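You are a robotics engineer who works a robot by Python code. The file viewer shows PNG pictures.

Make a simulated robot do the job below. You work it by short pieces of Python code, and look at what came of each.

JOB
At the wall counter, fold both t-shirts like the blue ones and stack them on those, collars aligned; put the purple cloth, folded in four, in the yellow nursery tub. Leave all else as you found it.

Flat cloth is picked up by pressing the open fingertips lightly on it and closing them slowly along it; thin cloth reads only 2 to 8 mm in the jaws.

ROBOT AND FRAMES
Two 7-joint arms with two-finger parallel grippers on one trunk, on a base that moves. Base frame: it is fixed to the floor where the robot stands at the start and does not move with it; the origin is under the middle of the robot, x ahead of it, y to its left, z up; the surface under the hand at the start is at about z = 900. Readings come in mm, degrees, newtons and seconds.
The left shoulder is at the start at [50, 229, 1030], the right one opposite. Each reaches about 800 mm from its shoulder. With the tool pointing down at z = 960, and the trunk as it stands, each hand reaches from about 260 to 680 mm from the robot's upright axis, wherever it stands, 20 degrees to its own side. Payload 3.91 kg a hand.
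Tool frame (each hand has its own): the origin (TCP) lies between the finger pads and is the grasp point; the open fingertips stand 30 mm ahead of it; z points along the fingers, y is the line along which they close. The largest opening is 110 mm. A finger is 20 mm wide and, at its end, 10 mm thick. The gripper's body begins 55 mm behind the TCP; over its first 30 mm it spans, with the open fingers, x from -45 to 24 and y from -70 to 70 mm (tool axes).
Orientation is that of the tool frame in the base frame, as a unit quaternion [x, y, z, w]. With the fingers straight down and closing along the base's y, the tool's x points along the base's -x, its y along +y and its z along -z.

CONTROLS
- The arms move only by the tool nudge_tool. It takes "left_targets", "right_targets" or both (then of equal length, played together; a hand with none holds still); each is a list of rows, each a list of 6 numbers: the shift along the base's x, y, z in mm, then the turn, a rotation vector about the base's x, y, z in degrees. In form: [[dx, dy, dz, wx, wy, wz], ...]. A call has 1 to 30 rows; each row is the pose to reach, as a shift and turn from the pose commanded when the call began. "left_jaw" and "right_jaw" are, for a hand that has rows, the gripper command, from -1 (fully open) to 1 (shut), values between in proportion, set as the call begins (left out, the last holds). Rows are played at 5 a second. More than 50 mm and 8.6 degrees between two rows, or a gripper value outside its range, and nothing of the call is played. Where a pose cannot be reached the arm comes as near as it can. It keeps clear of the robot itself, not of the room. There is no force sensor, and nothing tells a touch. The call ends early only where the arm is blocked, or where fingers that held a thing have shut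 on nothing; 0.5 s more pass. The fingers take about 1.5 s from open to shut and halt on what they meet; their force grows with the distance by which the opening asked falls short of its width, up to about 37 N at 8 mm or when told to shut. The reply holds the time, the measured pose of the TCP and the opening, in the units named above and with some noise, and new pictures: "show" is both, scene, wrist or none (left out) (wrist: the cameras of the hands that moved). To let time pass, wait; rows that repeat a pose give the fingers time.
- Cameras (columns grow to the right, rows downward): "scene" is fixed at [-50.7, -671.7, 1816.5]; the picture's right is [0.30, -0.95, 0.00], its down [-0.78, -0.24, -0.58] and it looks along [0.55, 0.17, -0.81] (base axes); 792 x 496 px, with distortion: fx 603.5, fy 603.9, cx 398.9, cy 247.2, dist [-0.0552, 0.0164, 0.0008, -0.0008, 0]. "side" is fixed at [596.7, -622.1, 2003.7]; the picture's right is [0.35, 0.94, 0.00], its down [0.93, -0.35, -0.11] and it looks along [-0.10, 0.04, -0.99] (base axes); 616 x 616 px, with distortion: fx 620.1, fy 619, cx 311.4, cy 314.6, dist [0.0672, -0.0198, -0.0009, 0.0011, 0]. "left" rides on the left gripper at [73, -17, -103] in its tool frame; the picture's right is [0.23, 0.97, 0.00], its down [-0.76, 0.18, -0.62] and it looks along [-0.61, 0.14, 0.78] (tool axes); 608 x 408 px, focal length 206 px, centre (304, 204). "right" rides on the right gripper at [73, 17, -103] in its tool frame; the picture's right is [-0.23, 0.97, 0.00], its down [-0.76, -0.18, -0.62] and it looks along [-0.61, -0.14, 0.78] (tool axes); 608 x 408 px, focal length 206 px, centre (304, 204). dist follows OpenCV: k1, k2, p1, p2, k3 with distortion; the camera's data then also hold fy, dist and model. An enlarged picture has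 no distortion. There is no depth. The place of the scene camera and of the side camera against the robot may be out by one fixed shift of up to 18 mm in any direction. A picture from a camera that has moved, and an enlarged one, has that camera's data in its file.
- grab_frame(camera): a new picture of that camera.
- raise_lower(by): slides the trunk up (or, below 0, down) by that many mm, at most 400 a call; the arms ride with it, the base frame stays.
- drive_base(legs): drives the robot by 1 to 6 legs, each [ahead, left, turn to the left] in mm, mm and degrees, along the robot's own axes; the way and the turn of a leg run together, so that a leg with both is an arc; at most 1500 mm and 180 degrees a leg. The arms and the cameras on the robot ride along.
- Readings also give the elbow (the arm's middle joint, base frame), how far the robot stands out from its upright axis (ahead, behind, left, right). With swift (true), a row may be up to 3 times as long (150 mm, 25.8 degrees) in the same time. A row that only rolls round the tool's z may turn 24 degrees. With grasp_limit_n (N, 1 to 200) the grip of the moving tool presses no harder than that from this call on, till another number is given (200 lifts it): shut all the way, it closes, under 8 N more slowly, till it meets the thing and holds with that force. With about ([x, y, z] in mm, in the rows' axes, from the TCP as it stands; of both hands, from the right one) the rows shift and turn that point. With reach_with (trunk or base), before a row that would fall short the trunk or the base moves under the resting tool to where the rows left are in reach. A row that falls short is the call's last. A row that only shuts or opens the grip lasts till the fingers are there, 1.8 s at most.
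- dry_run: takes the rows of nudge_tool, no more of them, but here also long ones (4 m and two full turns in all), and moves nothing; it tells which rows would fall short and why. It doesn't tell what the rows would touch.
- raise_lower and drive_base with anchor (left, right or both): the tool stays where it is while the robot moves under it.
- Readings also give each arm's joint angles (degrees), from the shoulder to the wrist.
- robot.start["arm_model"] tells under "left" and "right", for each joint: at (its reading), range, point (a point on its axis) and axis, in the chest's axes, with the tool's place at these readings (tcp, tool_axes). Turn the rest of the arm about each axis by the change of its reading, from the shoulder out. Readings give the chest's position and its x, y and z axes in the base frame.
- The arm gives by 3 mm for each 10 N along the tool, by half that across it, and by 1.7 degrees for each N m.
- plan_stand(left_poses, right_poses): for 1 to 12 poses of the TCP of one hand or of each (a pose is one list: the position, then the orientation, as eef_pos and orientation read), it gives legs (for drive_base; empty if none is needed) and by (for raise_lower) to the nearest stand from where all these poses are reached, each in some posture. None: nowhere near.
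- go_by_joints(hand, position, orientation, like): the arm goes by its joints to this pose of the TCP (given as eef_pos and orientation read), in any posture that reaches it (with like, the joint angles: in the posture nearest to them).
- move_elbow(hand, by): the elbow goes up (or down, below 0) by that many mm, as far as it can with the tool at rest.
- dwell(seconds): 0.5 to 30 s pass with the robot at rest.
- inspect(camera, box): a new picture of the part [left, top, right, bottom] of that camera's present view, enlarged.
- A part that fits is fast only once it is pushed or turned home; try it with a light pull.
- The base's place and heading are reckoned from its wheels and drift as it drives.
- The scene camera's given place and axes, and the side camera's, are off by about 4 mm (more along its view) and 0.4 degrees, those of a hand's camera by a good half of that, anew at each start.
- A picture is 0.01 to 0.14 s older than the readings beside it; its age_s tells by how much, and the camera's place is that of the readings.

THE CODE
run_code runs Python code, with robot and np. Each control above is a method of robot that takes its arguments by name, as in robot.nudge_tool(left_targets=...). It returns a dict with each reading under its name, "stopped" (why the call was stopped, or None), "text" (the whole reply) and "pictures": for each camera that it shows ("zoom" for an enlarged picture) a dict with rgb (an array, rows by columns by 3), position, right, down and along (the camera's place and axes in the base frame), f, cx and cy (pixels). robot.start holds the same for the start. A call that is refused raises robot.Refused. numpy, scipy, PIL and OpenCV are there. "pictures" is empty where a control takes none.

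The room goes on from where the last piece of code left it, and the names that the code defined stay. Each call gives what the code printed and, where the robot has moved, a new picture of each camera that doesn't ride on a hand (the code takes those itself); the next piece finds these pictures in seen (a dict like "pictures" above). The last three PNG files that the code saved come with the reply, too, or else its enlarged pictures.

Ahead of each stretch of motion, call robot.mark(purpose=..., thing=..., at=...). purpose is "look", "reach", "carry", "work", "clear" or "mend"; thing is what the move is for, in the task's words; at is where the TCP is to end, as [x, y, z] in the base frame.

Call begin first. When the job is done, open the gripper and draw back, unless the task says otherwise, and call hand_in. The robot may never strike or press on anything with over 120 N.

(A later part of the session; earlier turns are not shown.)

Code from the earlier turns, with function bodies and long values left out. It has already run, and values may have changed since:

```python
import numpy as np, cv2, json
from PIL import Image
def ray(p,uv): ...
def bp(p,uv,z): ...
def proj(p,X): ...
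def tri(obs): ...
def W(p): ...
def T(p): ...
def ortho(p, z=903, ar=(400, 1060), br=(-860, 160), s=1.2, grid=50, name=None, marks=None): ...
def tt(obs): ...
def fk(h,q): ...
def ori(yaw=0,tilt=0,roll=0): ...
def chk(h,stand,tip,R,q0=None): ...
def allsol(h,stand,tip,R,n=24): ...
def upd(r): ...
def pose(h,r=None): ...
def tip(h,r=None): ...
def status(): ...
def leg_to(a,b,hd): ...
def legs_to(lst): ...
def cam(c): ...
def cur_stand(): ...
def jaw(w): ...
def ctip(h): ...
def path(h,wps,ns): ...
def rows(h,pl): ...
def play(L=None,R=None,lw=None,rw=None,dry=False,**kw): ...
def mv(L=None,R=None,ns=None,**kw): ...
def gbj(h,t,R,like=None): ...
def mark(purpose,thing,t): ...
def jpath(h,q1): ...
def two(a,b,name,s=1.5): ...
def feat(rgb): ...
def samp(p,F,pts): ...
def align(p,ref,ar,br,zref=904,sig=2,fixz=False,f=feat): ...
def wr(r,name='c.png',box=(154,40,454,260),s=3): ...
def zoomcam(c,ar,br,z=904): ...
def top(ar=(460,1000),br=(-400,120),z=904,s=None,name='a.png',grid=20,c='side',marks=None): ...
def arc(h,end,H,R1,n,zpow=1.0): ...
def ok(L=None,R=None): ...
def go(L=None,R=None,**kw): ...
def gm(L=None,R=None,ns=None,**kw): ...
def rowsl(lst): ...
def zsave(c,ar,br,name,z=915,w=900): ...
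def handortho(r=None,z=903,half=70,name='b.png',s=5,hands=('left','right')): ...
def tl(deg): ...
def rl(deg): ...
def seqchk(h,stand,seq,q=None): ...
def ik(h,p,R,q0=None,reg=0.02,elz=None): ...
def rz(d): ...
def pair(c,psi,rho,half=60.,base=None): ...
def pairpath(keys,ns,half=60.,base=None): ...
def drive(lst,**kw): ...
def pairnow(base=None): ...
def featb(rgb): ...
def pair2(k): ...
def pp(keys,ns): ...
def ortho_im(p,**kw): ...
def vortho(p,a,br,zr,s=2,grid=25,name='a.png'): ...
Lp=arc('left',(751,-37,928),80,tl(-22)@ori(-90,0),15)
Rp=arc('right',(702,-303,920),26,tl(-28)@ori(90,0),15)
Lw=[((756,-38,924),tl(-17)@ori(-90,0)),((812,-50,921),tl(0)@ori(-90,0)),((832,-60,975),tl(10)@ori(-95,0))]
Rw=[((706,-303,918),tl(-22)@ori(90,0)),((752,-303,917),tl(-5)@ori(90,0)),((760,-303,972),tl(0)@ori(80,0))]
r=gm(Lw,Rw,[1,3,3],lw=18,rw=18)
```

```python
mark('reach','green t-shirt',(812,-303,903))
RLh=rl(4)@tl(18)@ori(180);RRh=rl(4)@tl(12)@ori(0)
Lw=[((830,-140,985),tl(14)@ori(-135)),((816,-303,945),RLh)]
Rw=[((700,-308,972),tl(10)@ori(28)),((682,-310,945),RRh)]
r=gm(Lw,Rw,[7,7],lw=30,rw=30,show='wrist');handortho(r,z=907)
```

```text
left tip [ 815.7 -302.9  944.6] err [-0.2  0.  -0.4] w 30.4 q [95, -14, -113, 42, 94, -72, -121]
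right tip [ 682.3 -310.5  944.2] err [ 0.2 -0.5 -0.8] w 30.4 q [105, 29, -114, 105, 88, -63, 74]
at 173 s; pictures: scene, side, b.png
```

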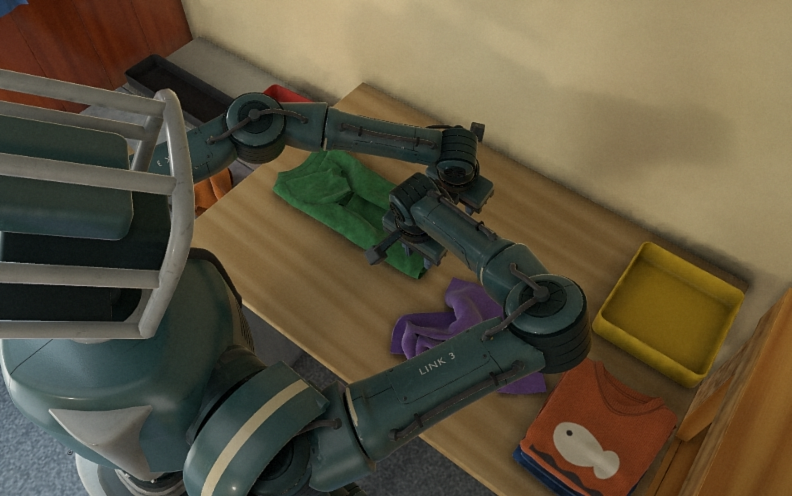

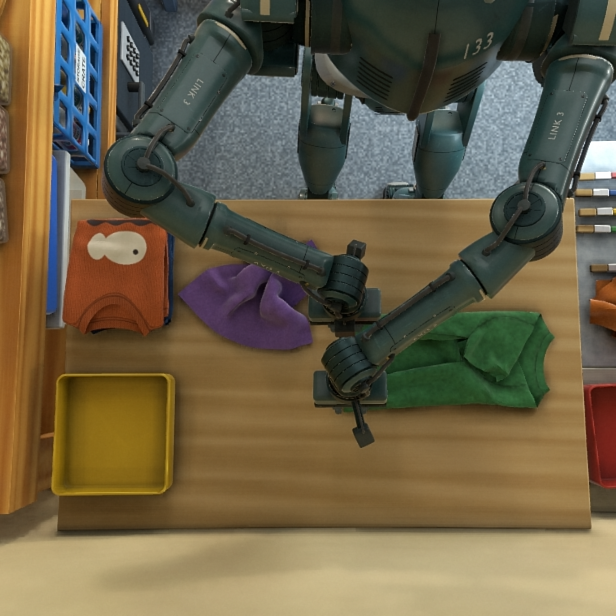

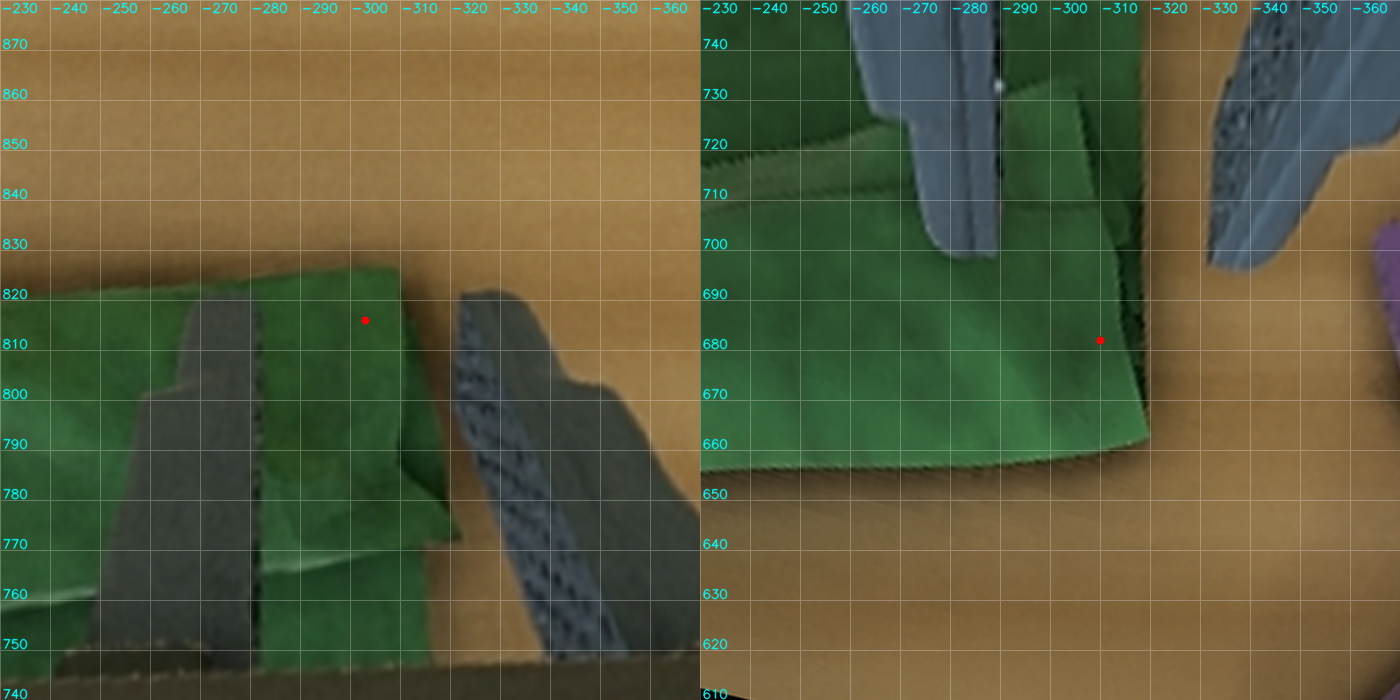

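```python
r=gm([((816,-300,916),None),((816,-300,902.5),None)],[((681,-306,916),None),((681,-306,903),None)],[3,2],show='wrist');wr(r)
```

```text
left tip [ 815.6 -299.9  903.9] err [-0.4  0.1  1.4] w 30.4 q [90, -14, -114, 41, 91, -68, -120]
right tip [ 680.9 -305.9  904.7] err [-0.3  0.2  1.6] w 30.4 q [101, 27, -117, 104, 83, -60, 77]
at 174 s; pictures: scene, side, c.png
```

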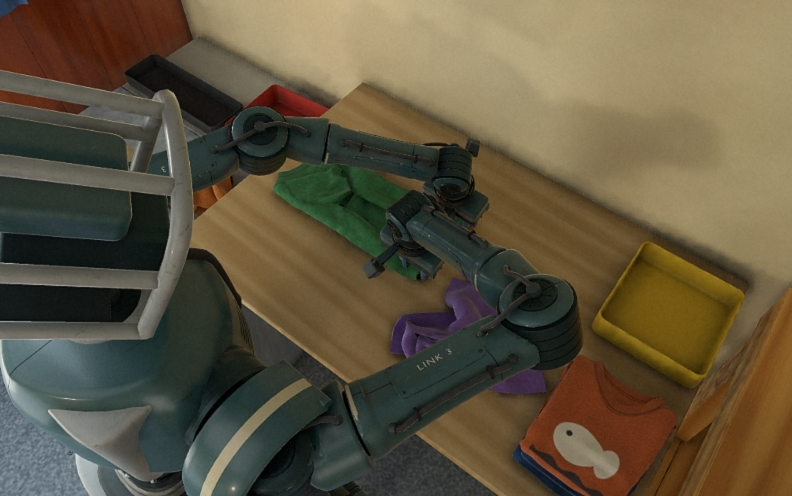

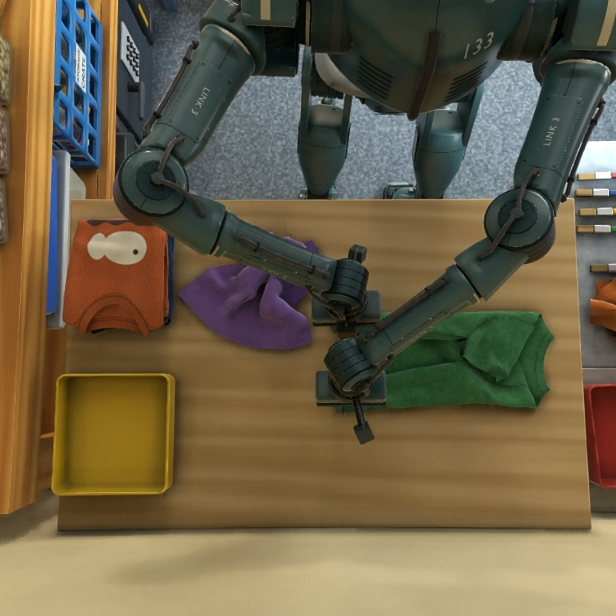

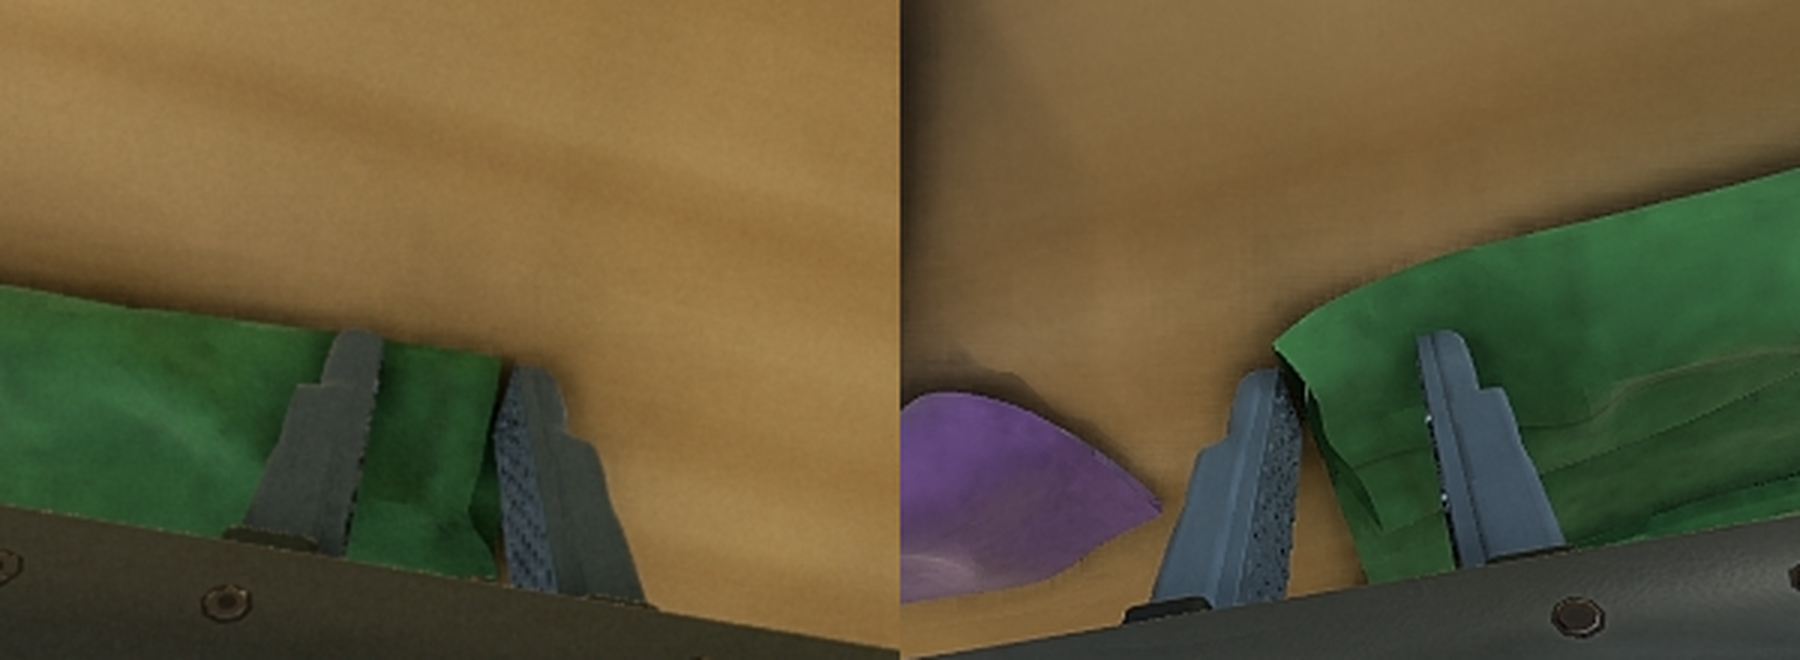

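```python
r=gm([((816,-298,902),None),((816,-292,902),None)],[((681,-304,902.7),None),((681,-298,902.7),None)],[1,4],lw=0,rw=0,grasp_limit_n=35,show='wrist');wr(r)
top();
```

```text
left tip [ 816.1 -291.9  903.4] err [0.1 0.1 1.4] w 4.4 q [92, -12, -117, 43, 93, -67, -119]
right tip [ 681.  -298.9  904.3] err [-0.1 -0.8  1.6] w 3.8 q [101, 25, -116, 103, 83, -60, 77]
at 175 s; pictures: scene, side, c.png, a.png
```

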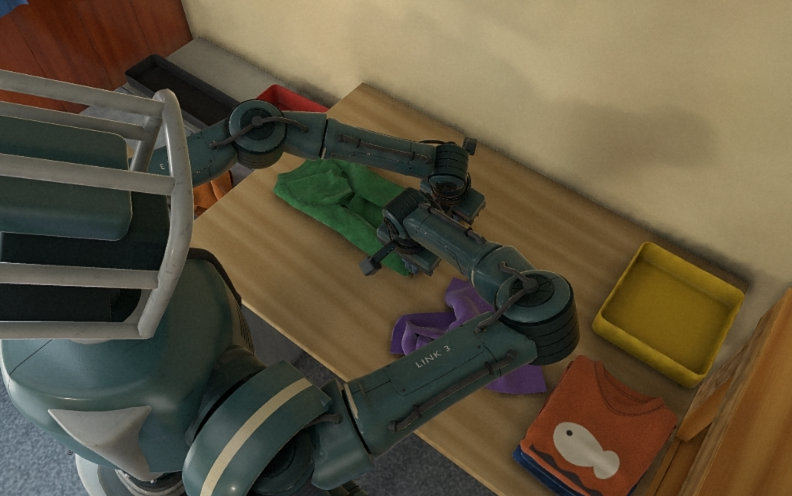

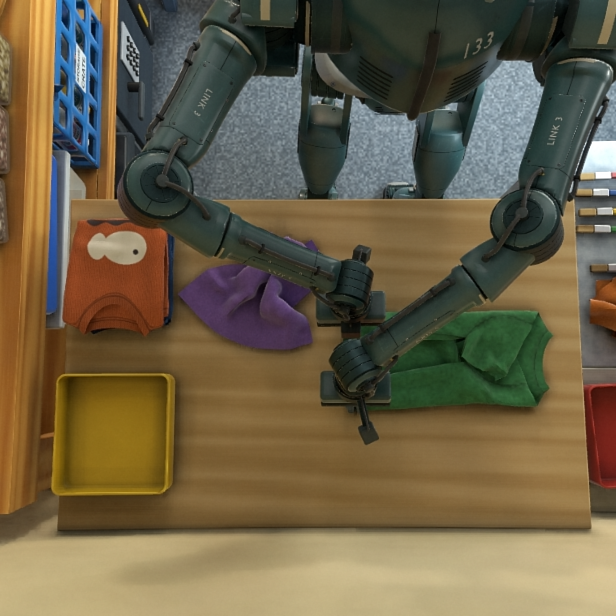

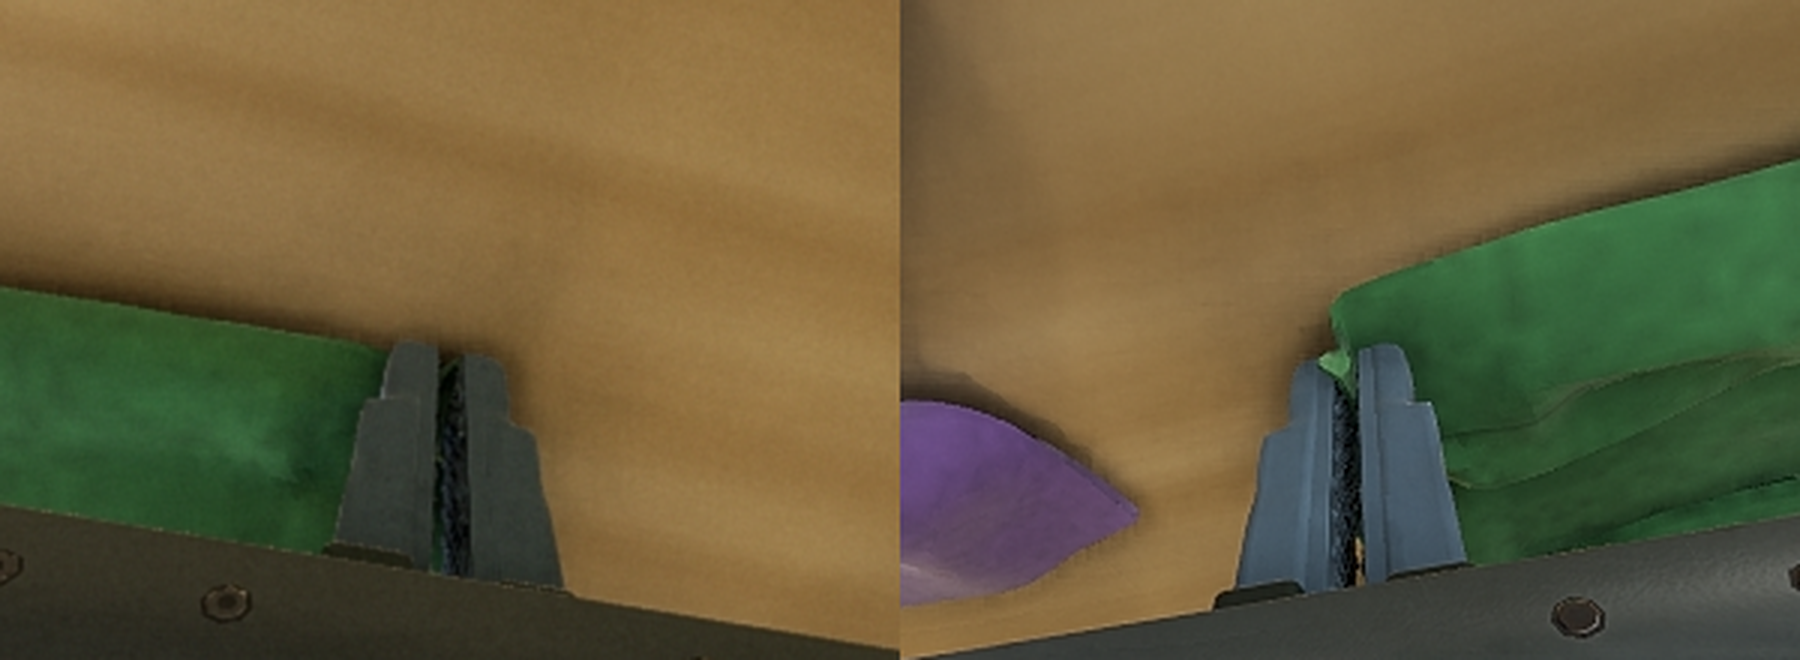

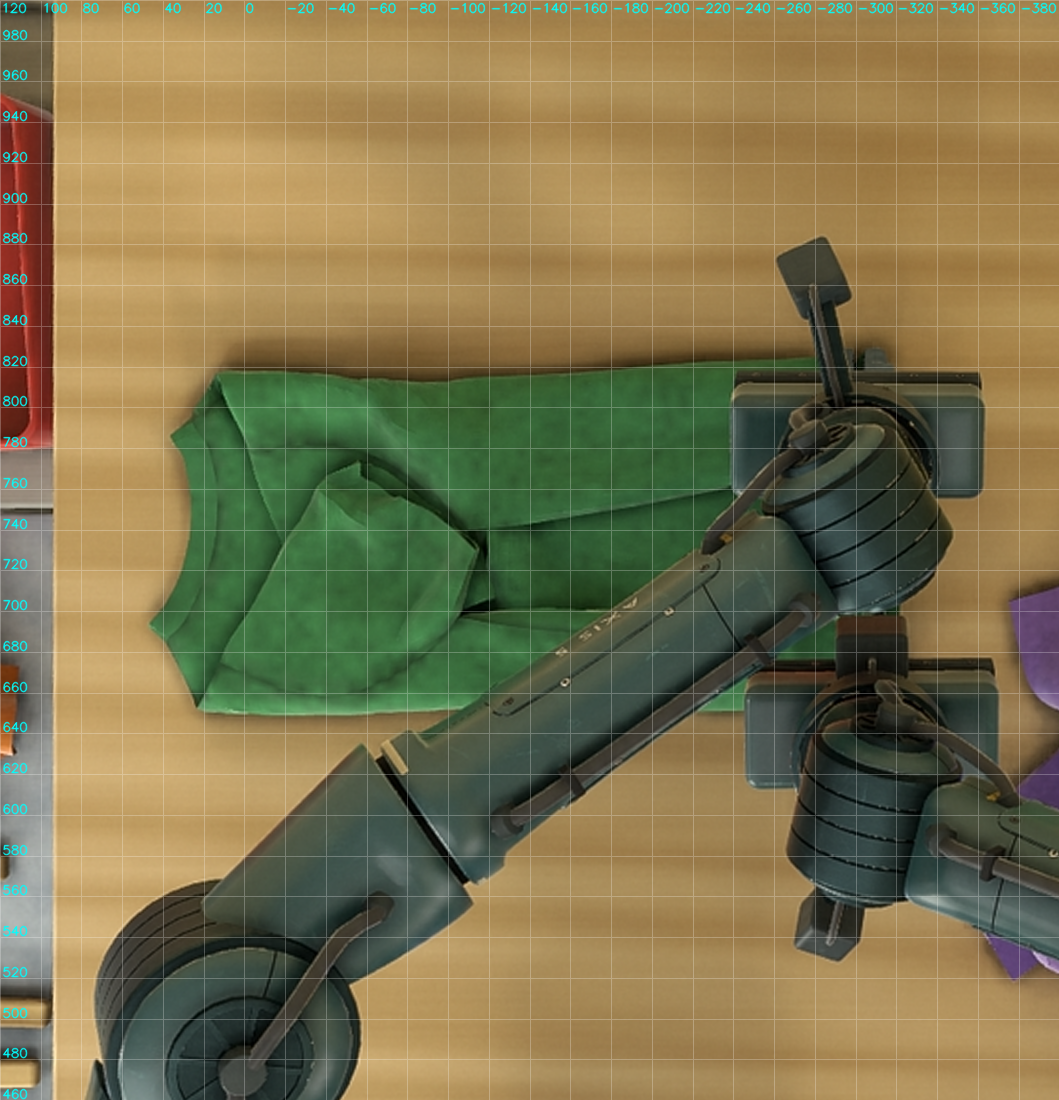

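```python
mark('work','green t-shirt',(811,-13,932))
Lp=arc('left',(811,-13,932),85,rl(-6)@tl(16)@ori(180),18,zpow=0.9);Rp=arc('right',(676,-6,932),85,rl(7)@tl(13)@ori(0),18,zpow=0.9)
r=go(Lp,Rp,grasp_limit_n=200,show='wrist');wr(r,box=(104,0,504,260),s=2.3)
top();
```

```text
left tip [811.  -12.7 931.5] err [-0.1  0.2 -0.5] w 4.0 q [102, 40, -117, 84, 93, -56, -132]
right tip [676.1  -6.  931. ] err [ 0.1  0.  -1. ] w 3.6 q [95, -24, -108, 57, 93, -67, 80]
at 179 s; pictures: scene, side, c.png, a.png
```

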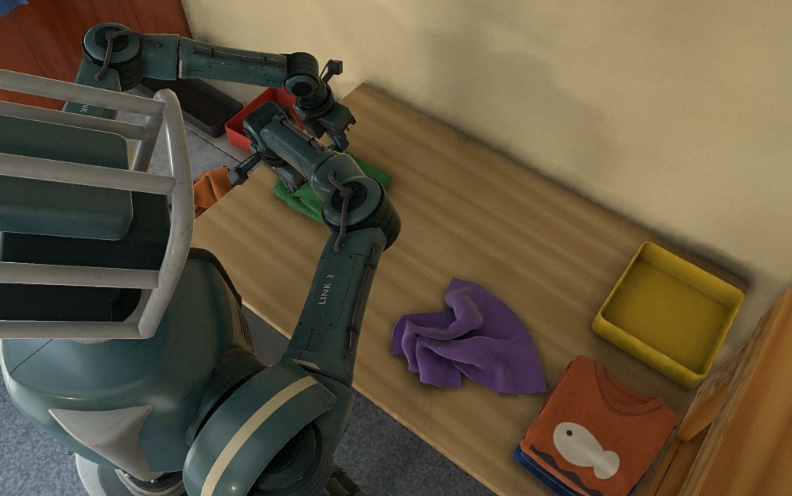

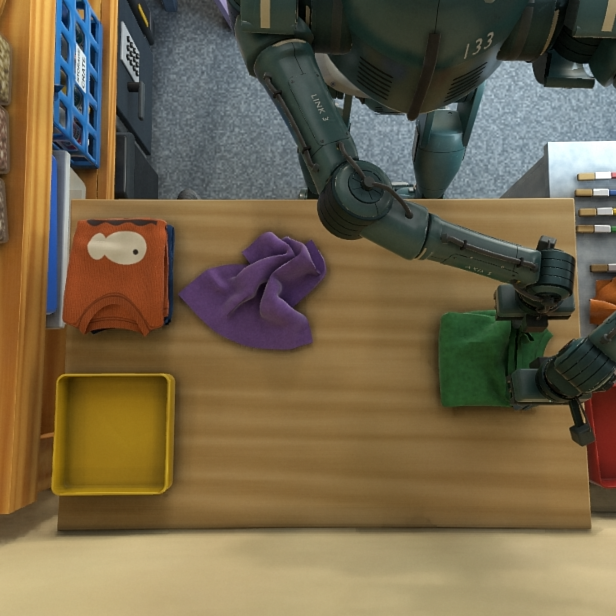

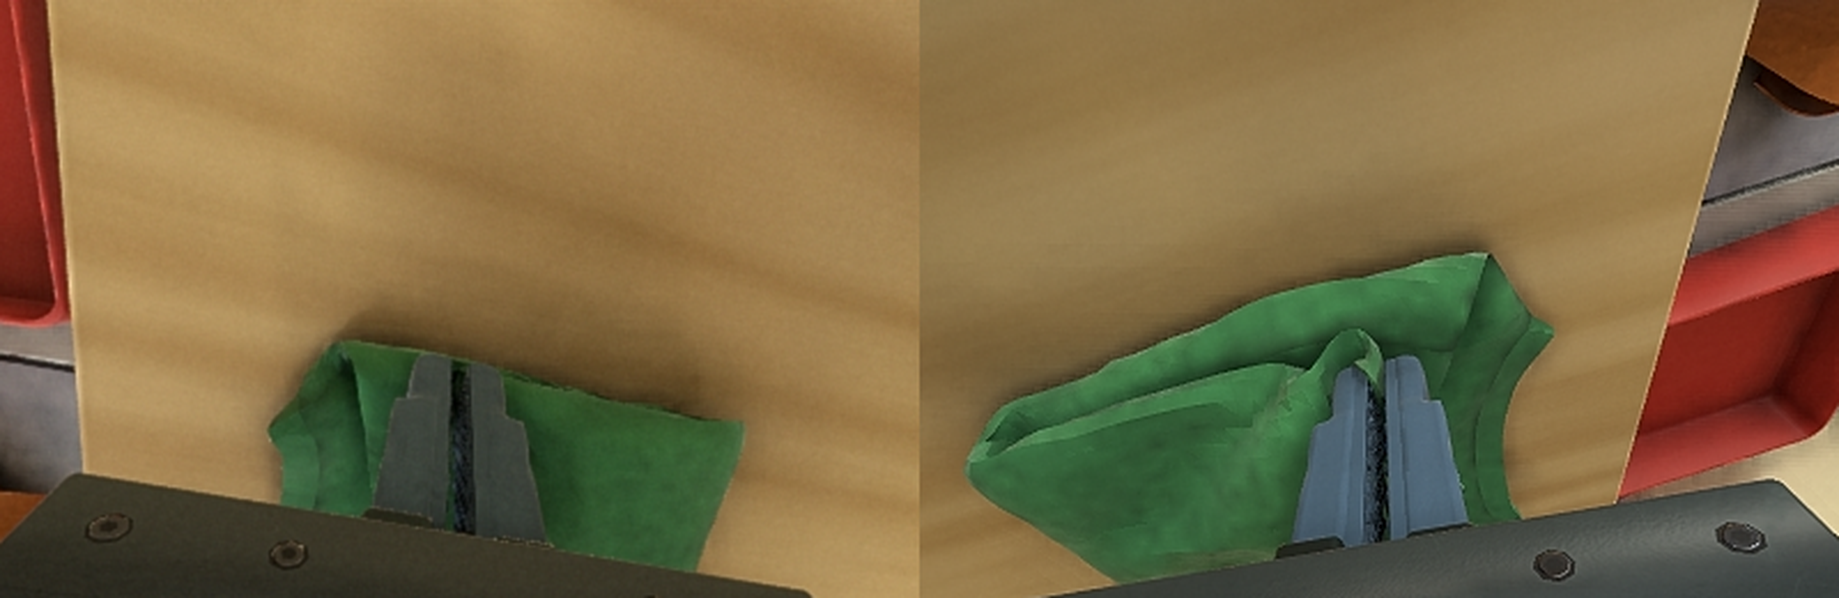

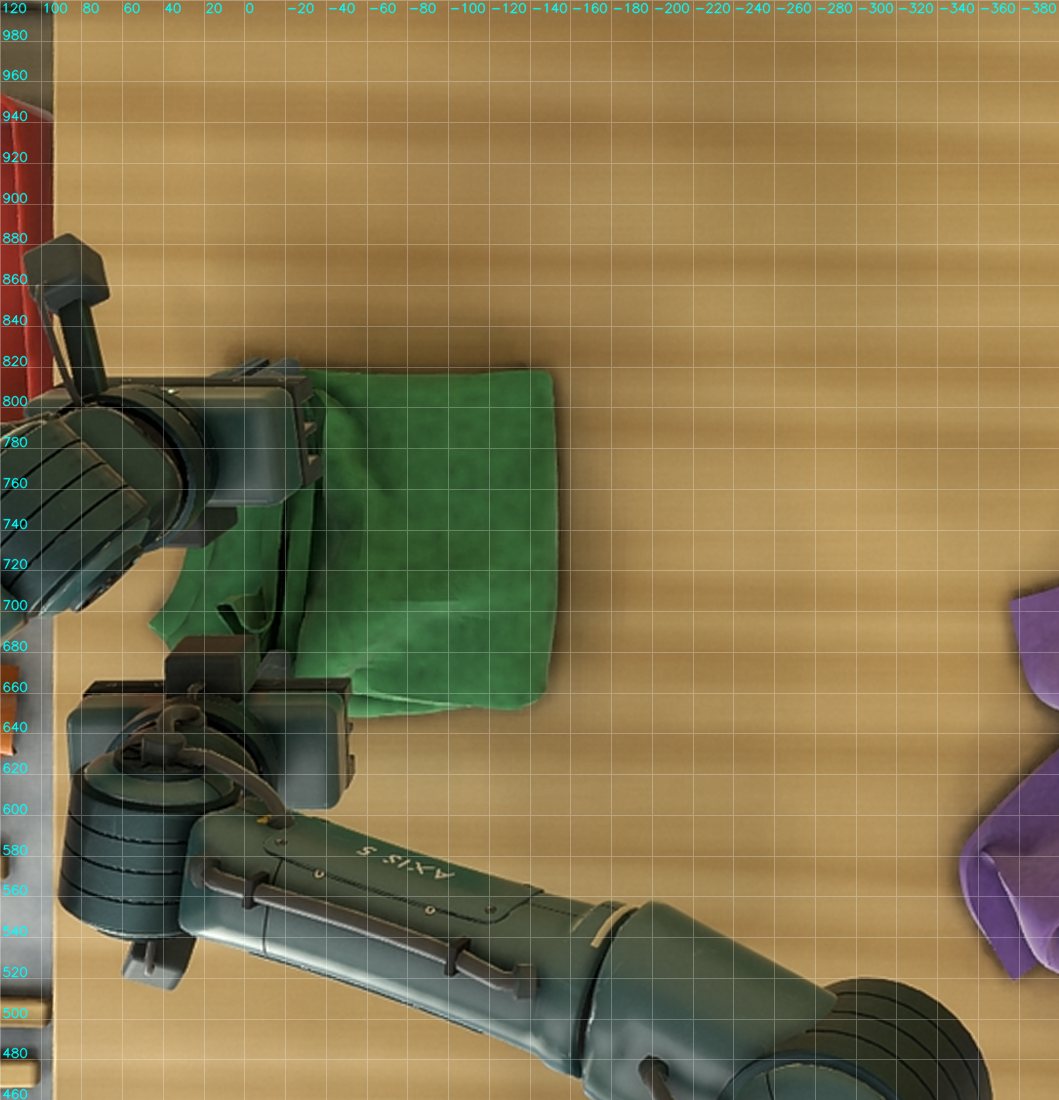

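```python
status()
p=top(ar=(560,920),br=(-220,120),z=910,name='a.png')
ps=cam('scene');Image.fromarray(ps['rgb']).resize((1584,992)).save('c.png')
```

```text
left tip [811.  -12.7 931.5] dir [ 0.28 -0.1  -0.96] y [ 0.   -0.99  0.1 ] w 4.0 q [ 102.   40. -117.   84.   93.  -56. -132.] el [ 529.  191. 1232.]
right tip [676.1  -6.  931. ] dir [ 0.23  0.12 -0.97] y [-0.    0.99  0.12] w 3.6 q [  95.  -24. -108.   57.   93.  -67.   80.] el [ 533. -310. 1209.]
t 179.4 stand [ 208.2 -206.2] -2.7 chest z 1190.6 out [640.0, 300.0, 490.0, 300.0]
at 179 s; pictures: a.png, c.png
```

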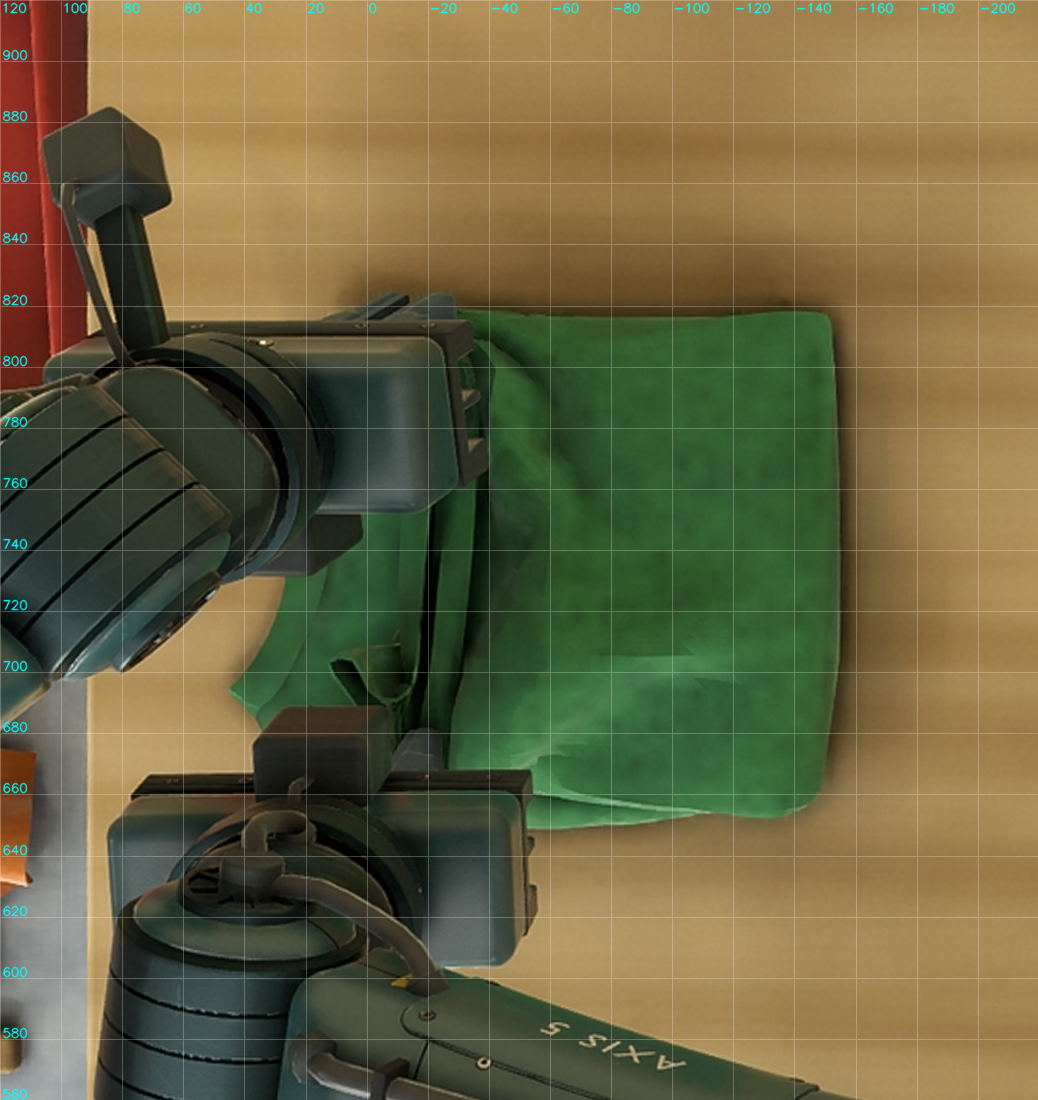

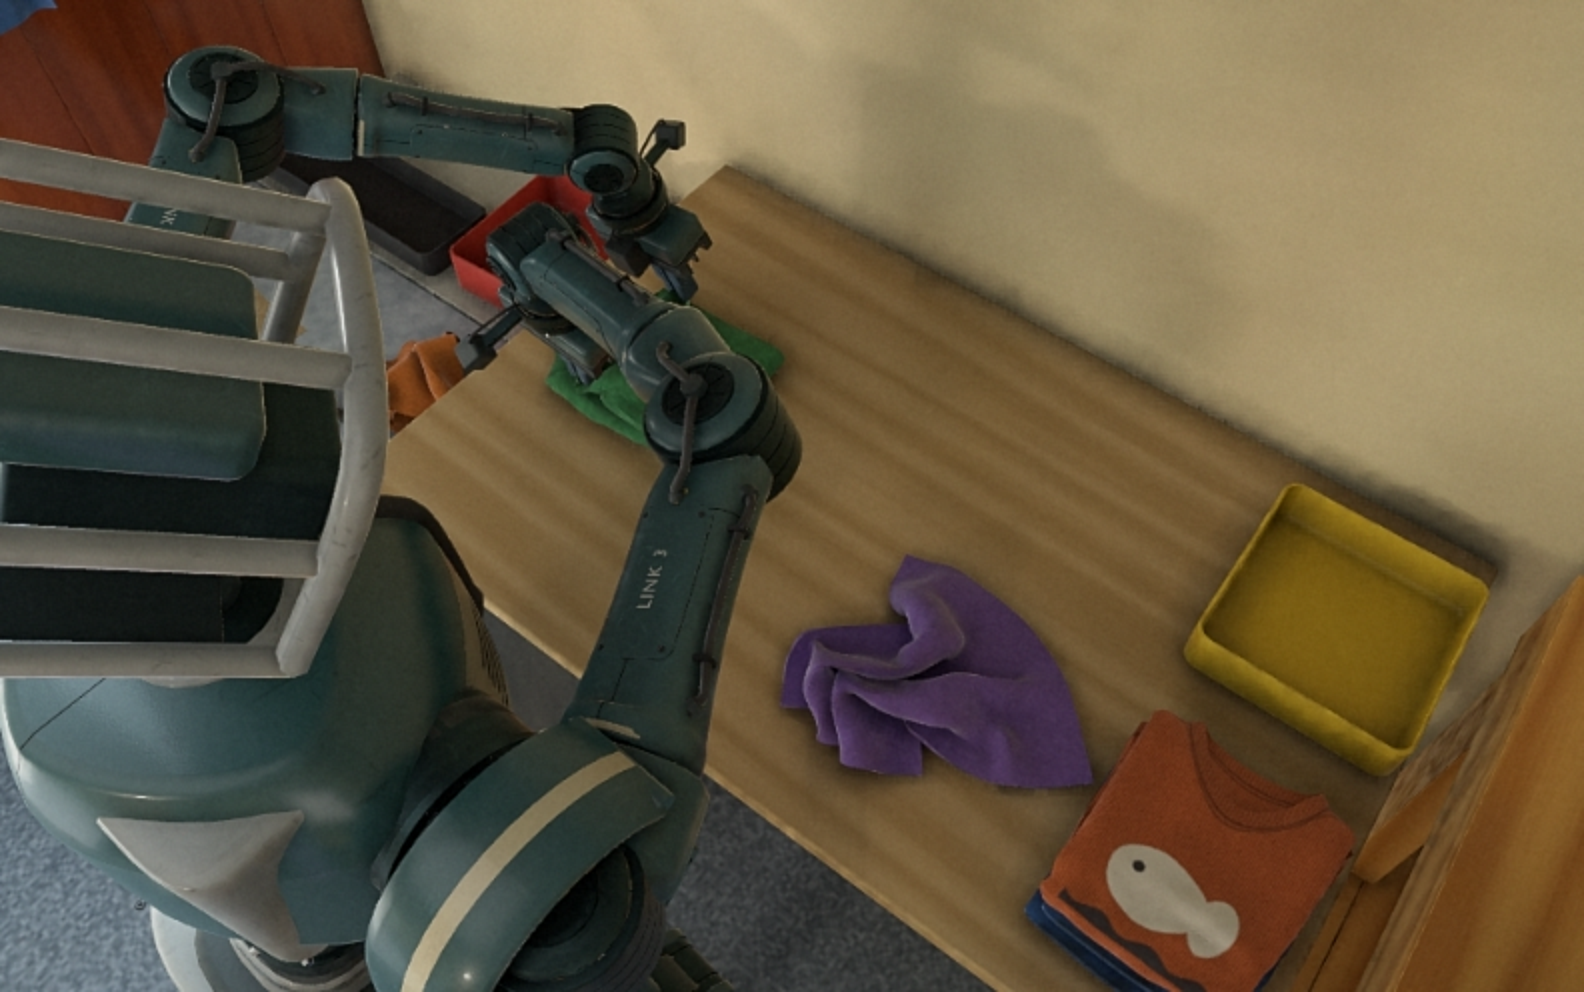

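```python
mark('clear','green t-shirt',(674,-70,1010))
Lw=[((811,-10,927),rl(-4)@tl(16)@ori(180)),((811,42,921),rl(8)@tl(16)@ori(180)),((810,32,985),rl(8)@tl(12)@ori(180)),((803,-75,1010),rl(10)@tl(6)@ori(180))]
Rw=[((676,-3,927),rl(9)@tl(13)@ori(0)),((676,49,921),rl(25)@tl(13)@ori(0)),((676,39,985),rl(22)@tl(10)@ori(0)),((674,-75,1010),rl(11)@tl(6)@ori(0))]
r=gm(Lw,Rw,[1,3,2,4],lw=20,rw=20,show='wrist')
status()
p=top(ar=(560,920),br=(-220,120),z=910,name='a.png')
Image.fromarray(np.hstack([r['pictures']['left']['rgb'],r['pictures']['right']['rgb']])).resize((1824,612)).save('b.png')
```

```text
left tip [ 803.   -74.2 1010.4] err [0.1 0.8 0.4] w 20.0 q [108, 19, -115, 69, 102, -82, -132]
right tip [ 673.9  -75.5 1009.3] err [-0.2 -0.6 -0.7] w 19.6 q [101, -6, -98, 73, 100, -72, 76]
left tip [ 803.   -74.2 1010.4] dir [ 0.1   0.17 -0.98] y [ 0.   -0.99 -0.17] w 20.0 q [ 108.   19. -115.   69.  102.  -82. -132.] el [ 564.   90. 1275.]
right tip [ 673.9  -75.5 1009.3] dir [ 0.11  0.19 -0.98] y [0.   0.98 0.2 ] w 19.6 q [101.  -6. -98.  73. 100. -72.  76.] el [ 554. -402. 1247.]
t 181.9 stand [ 208.2 -206.2] -2.7 chest z 1190.7 out [670.0, 300.0, 390.0, 300.0]
at 182 s; pictures: scene, side, a.png, b.png
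```

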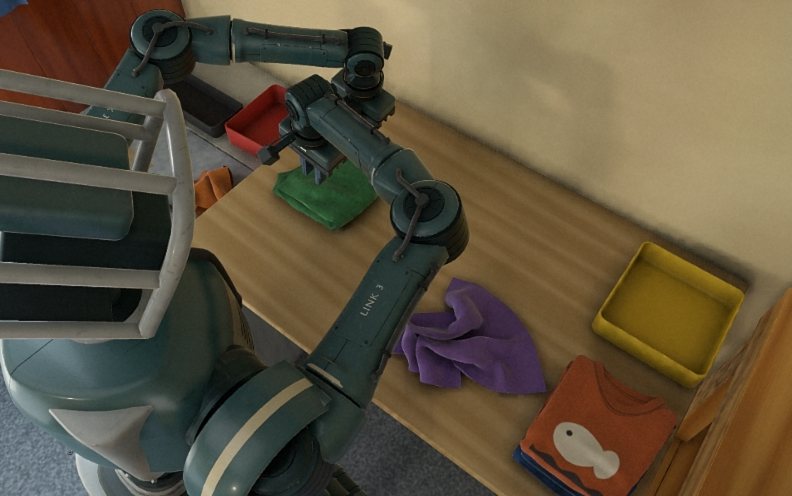

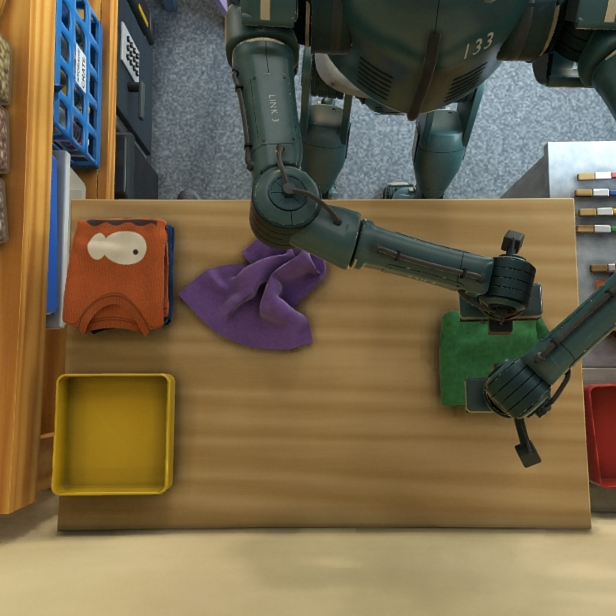

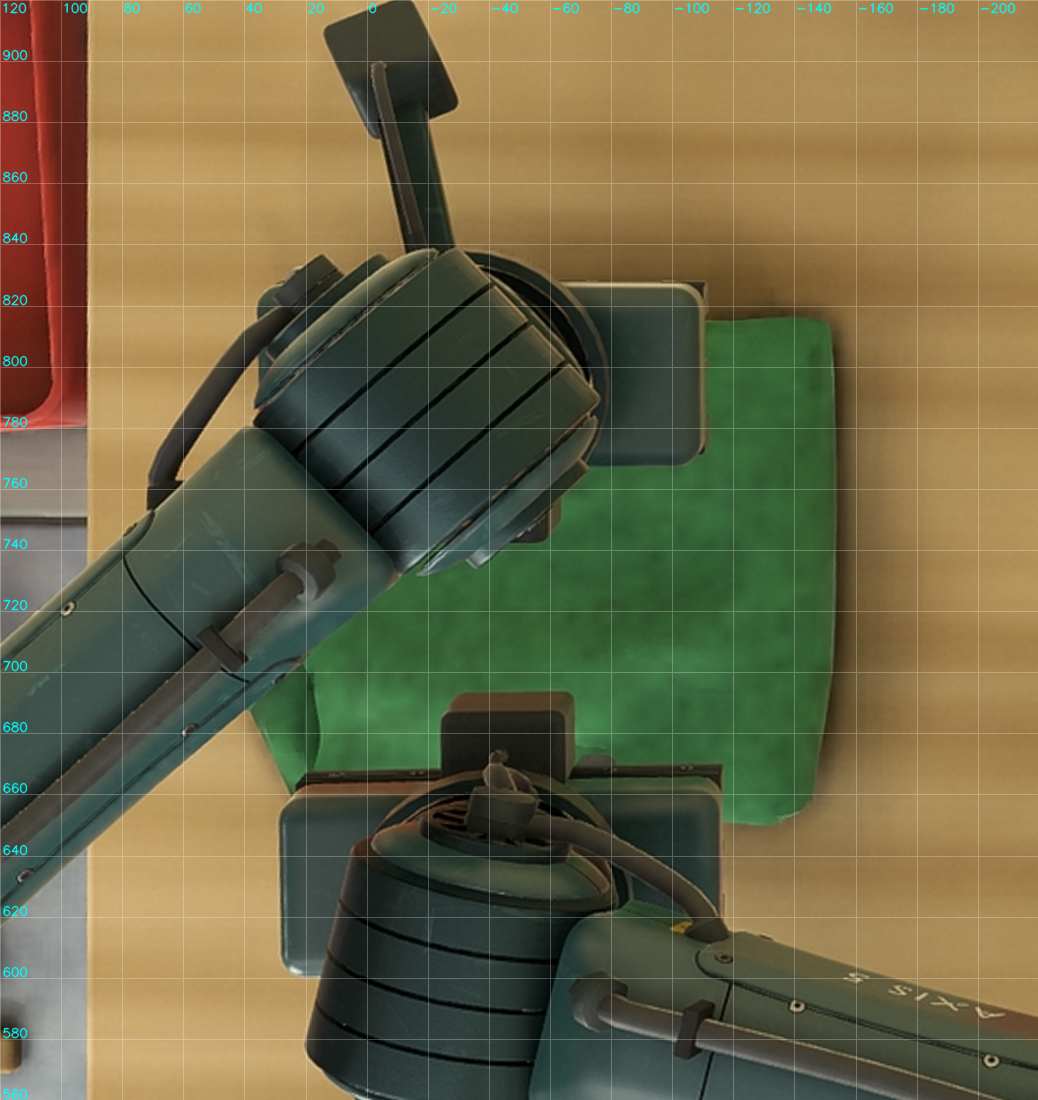

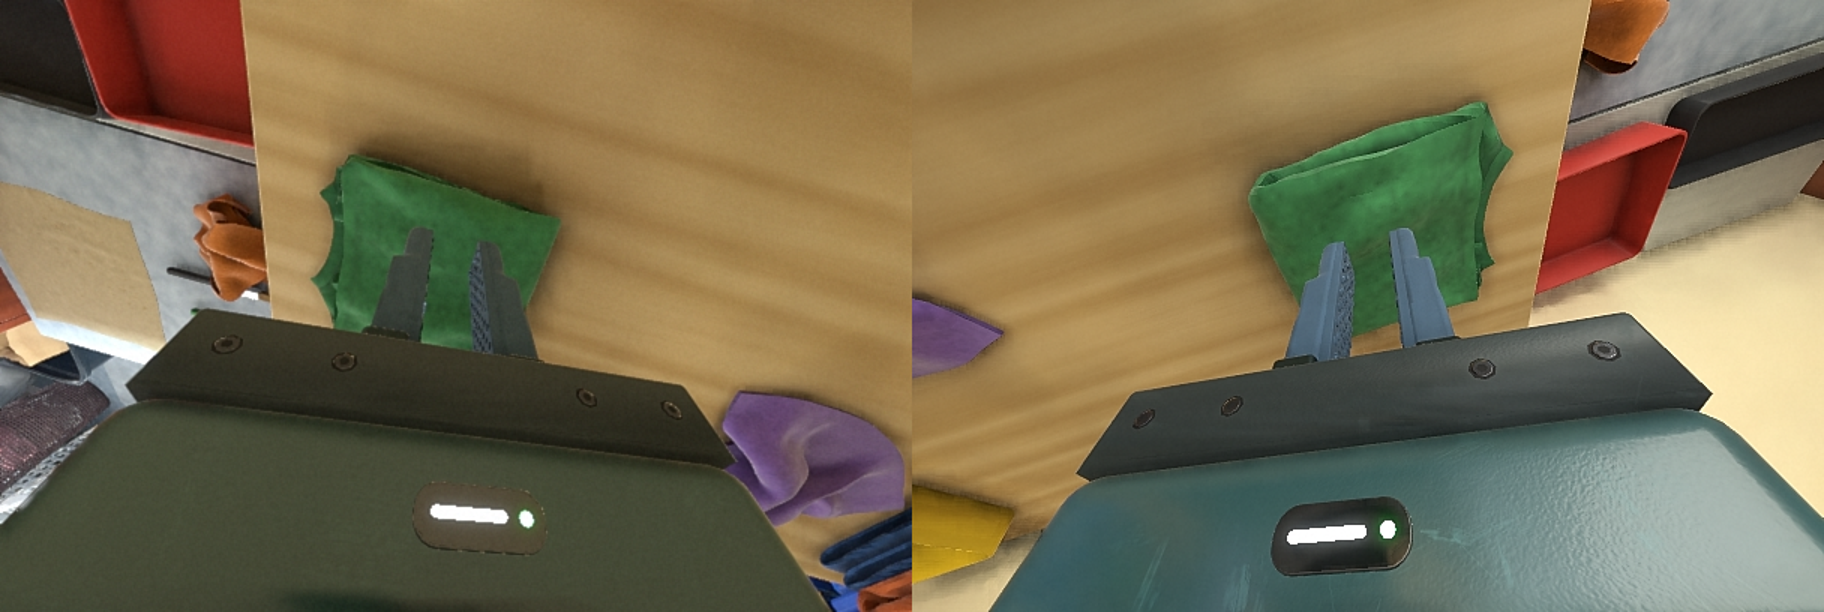

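```python
ims=[]
for h in ('left','right'):
    ortho(r['pictures'][h],z=912,ar=(620,850),br=(-180,80),s=3.6,grid=20,name='_t.png');ims.append(np.array(Image.open('_t.png')))
import os;os.remove('_t.png')
Image.fromarray(np.hstack(ims)).save('b.png')
p=top(ar=(440,800),br=(-860,-560),z=958,name='a.png')
```

```text
at 182 s; pictures: b.png, a.png
```

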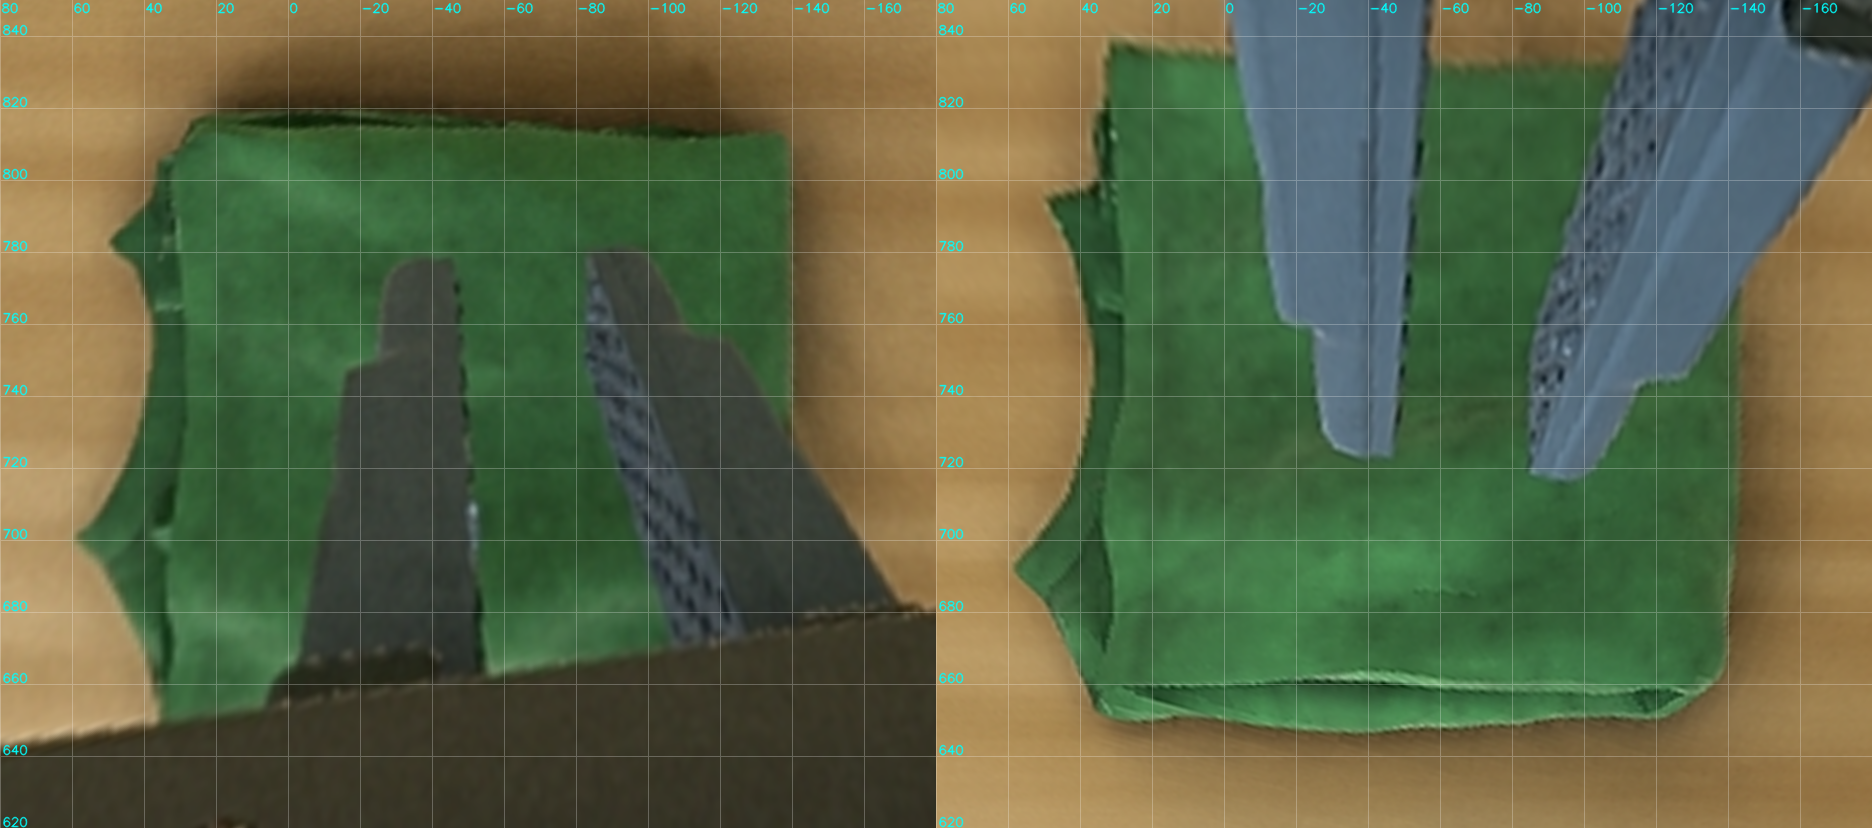

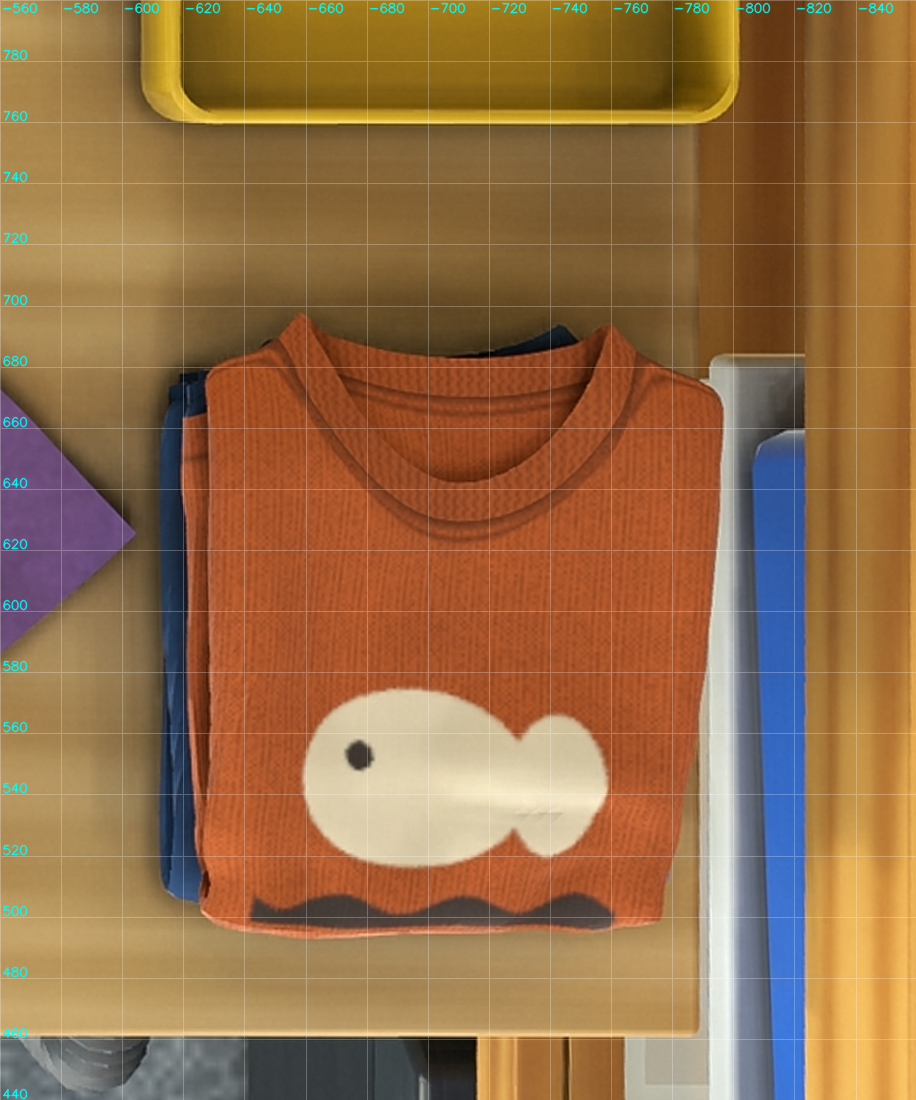

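```python
mark('reach','green t-shirt',(674,-132,903))
RL=rl(8)@tl(3)@ori(180);RR=rl(8)@tl(3)@ori(0)
r=gm([((797,-124,975),RL),((795,-135,945),RL)],[((674,-125,975),RR),((674,-136,945),RR)],[2,2],lw=36,rw=36,show='wrist')
handortho(r,z=910)
```

```text
left tip [ 794.8 -134.3  944.7] err [-0.2  0.6 -0.3] w 36.0 q [99, 11, -114, 62, 102, -80, -129]
right tip [ 673.9 -136.3  944.9] err [-0.2 -0.2 -0.1] w 35.6 q [96, 2, -103, 80, 98, -70, 74]
at 183 s; pictures: scene, side, b.png
```

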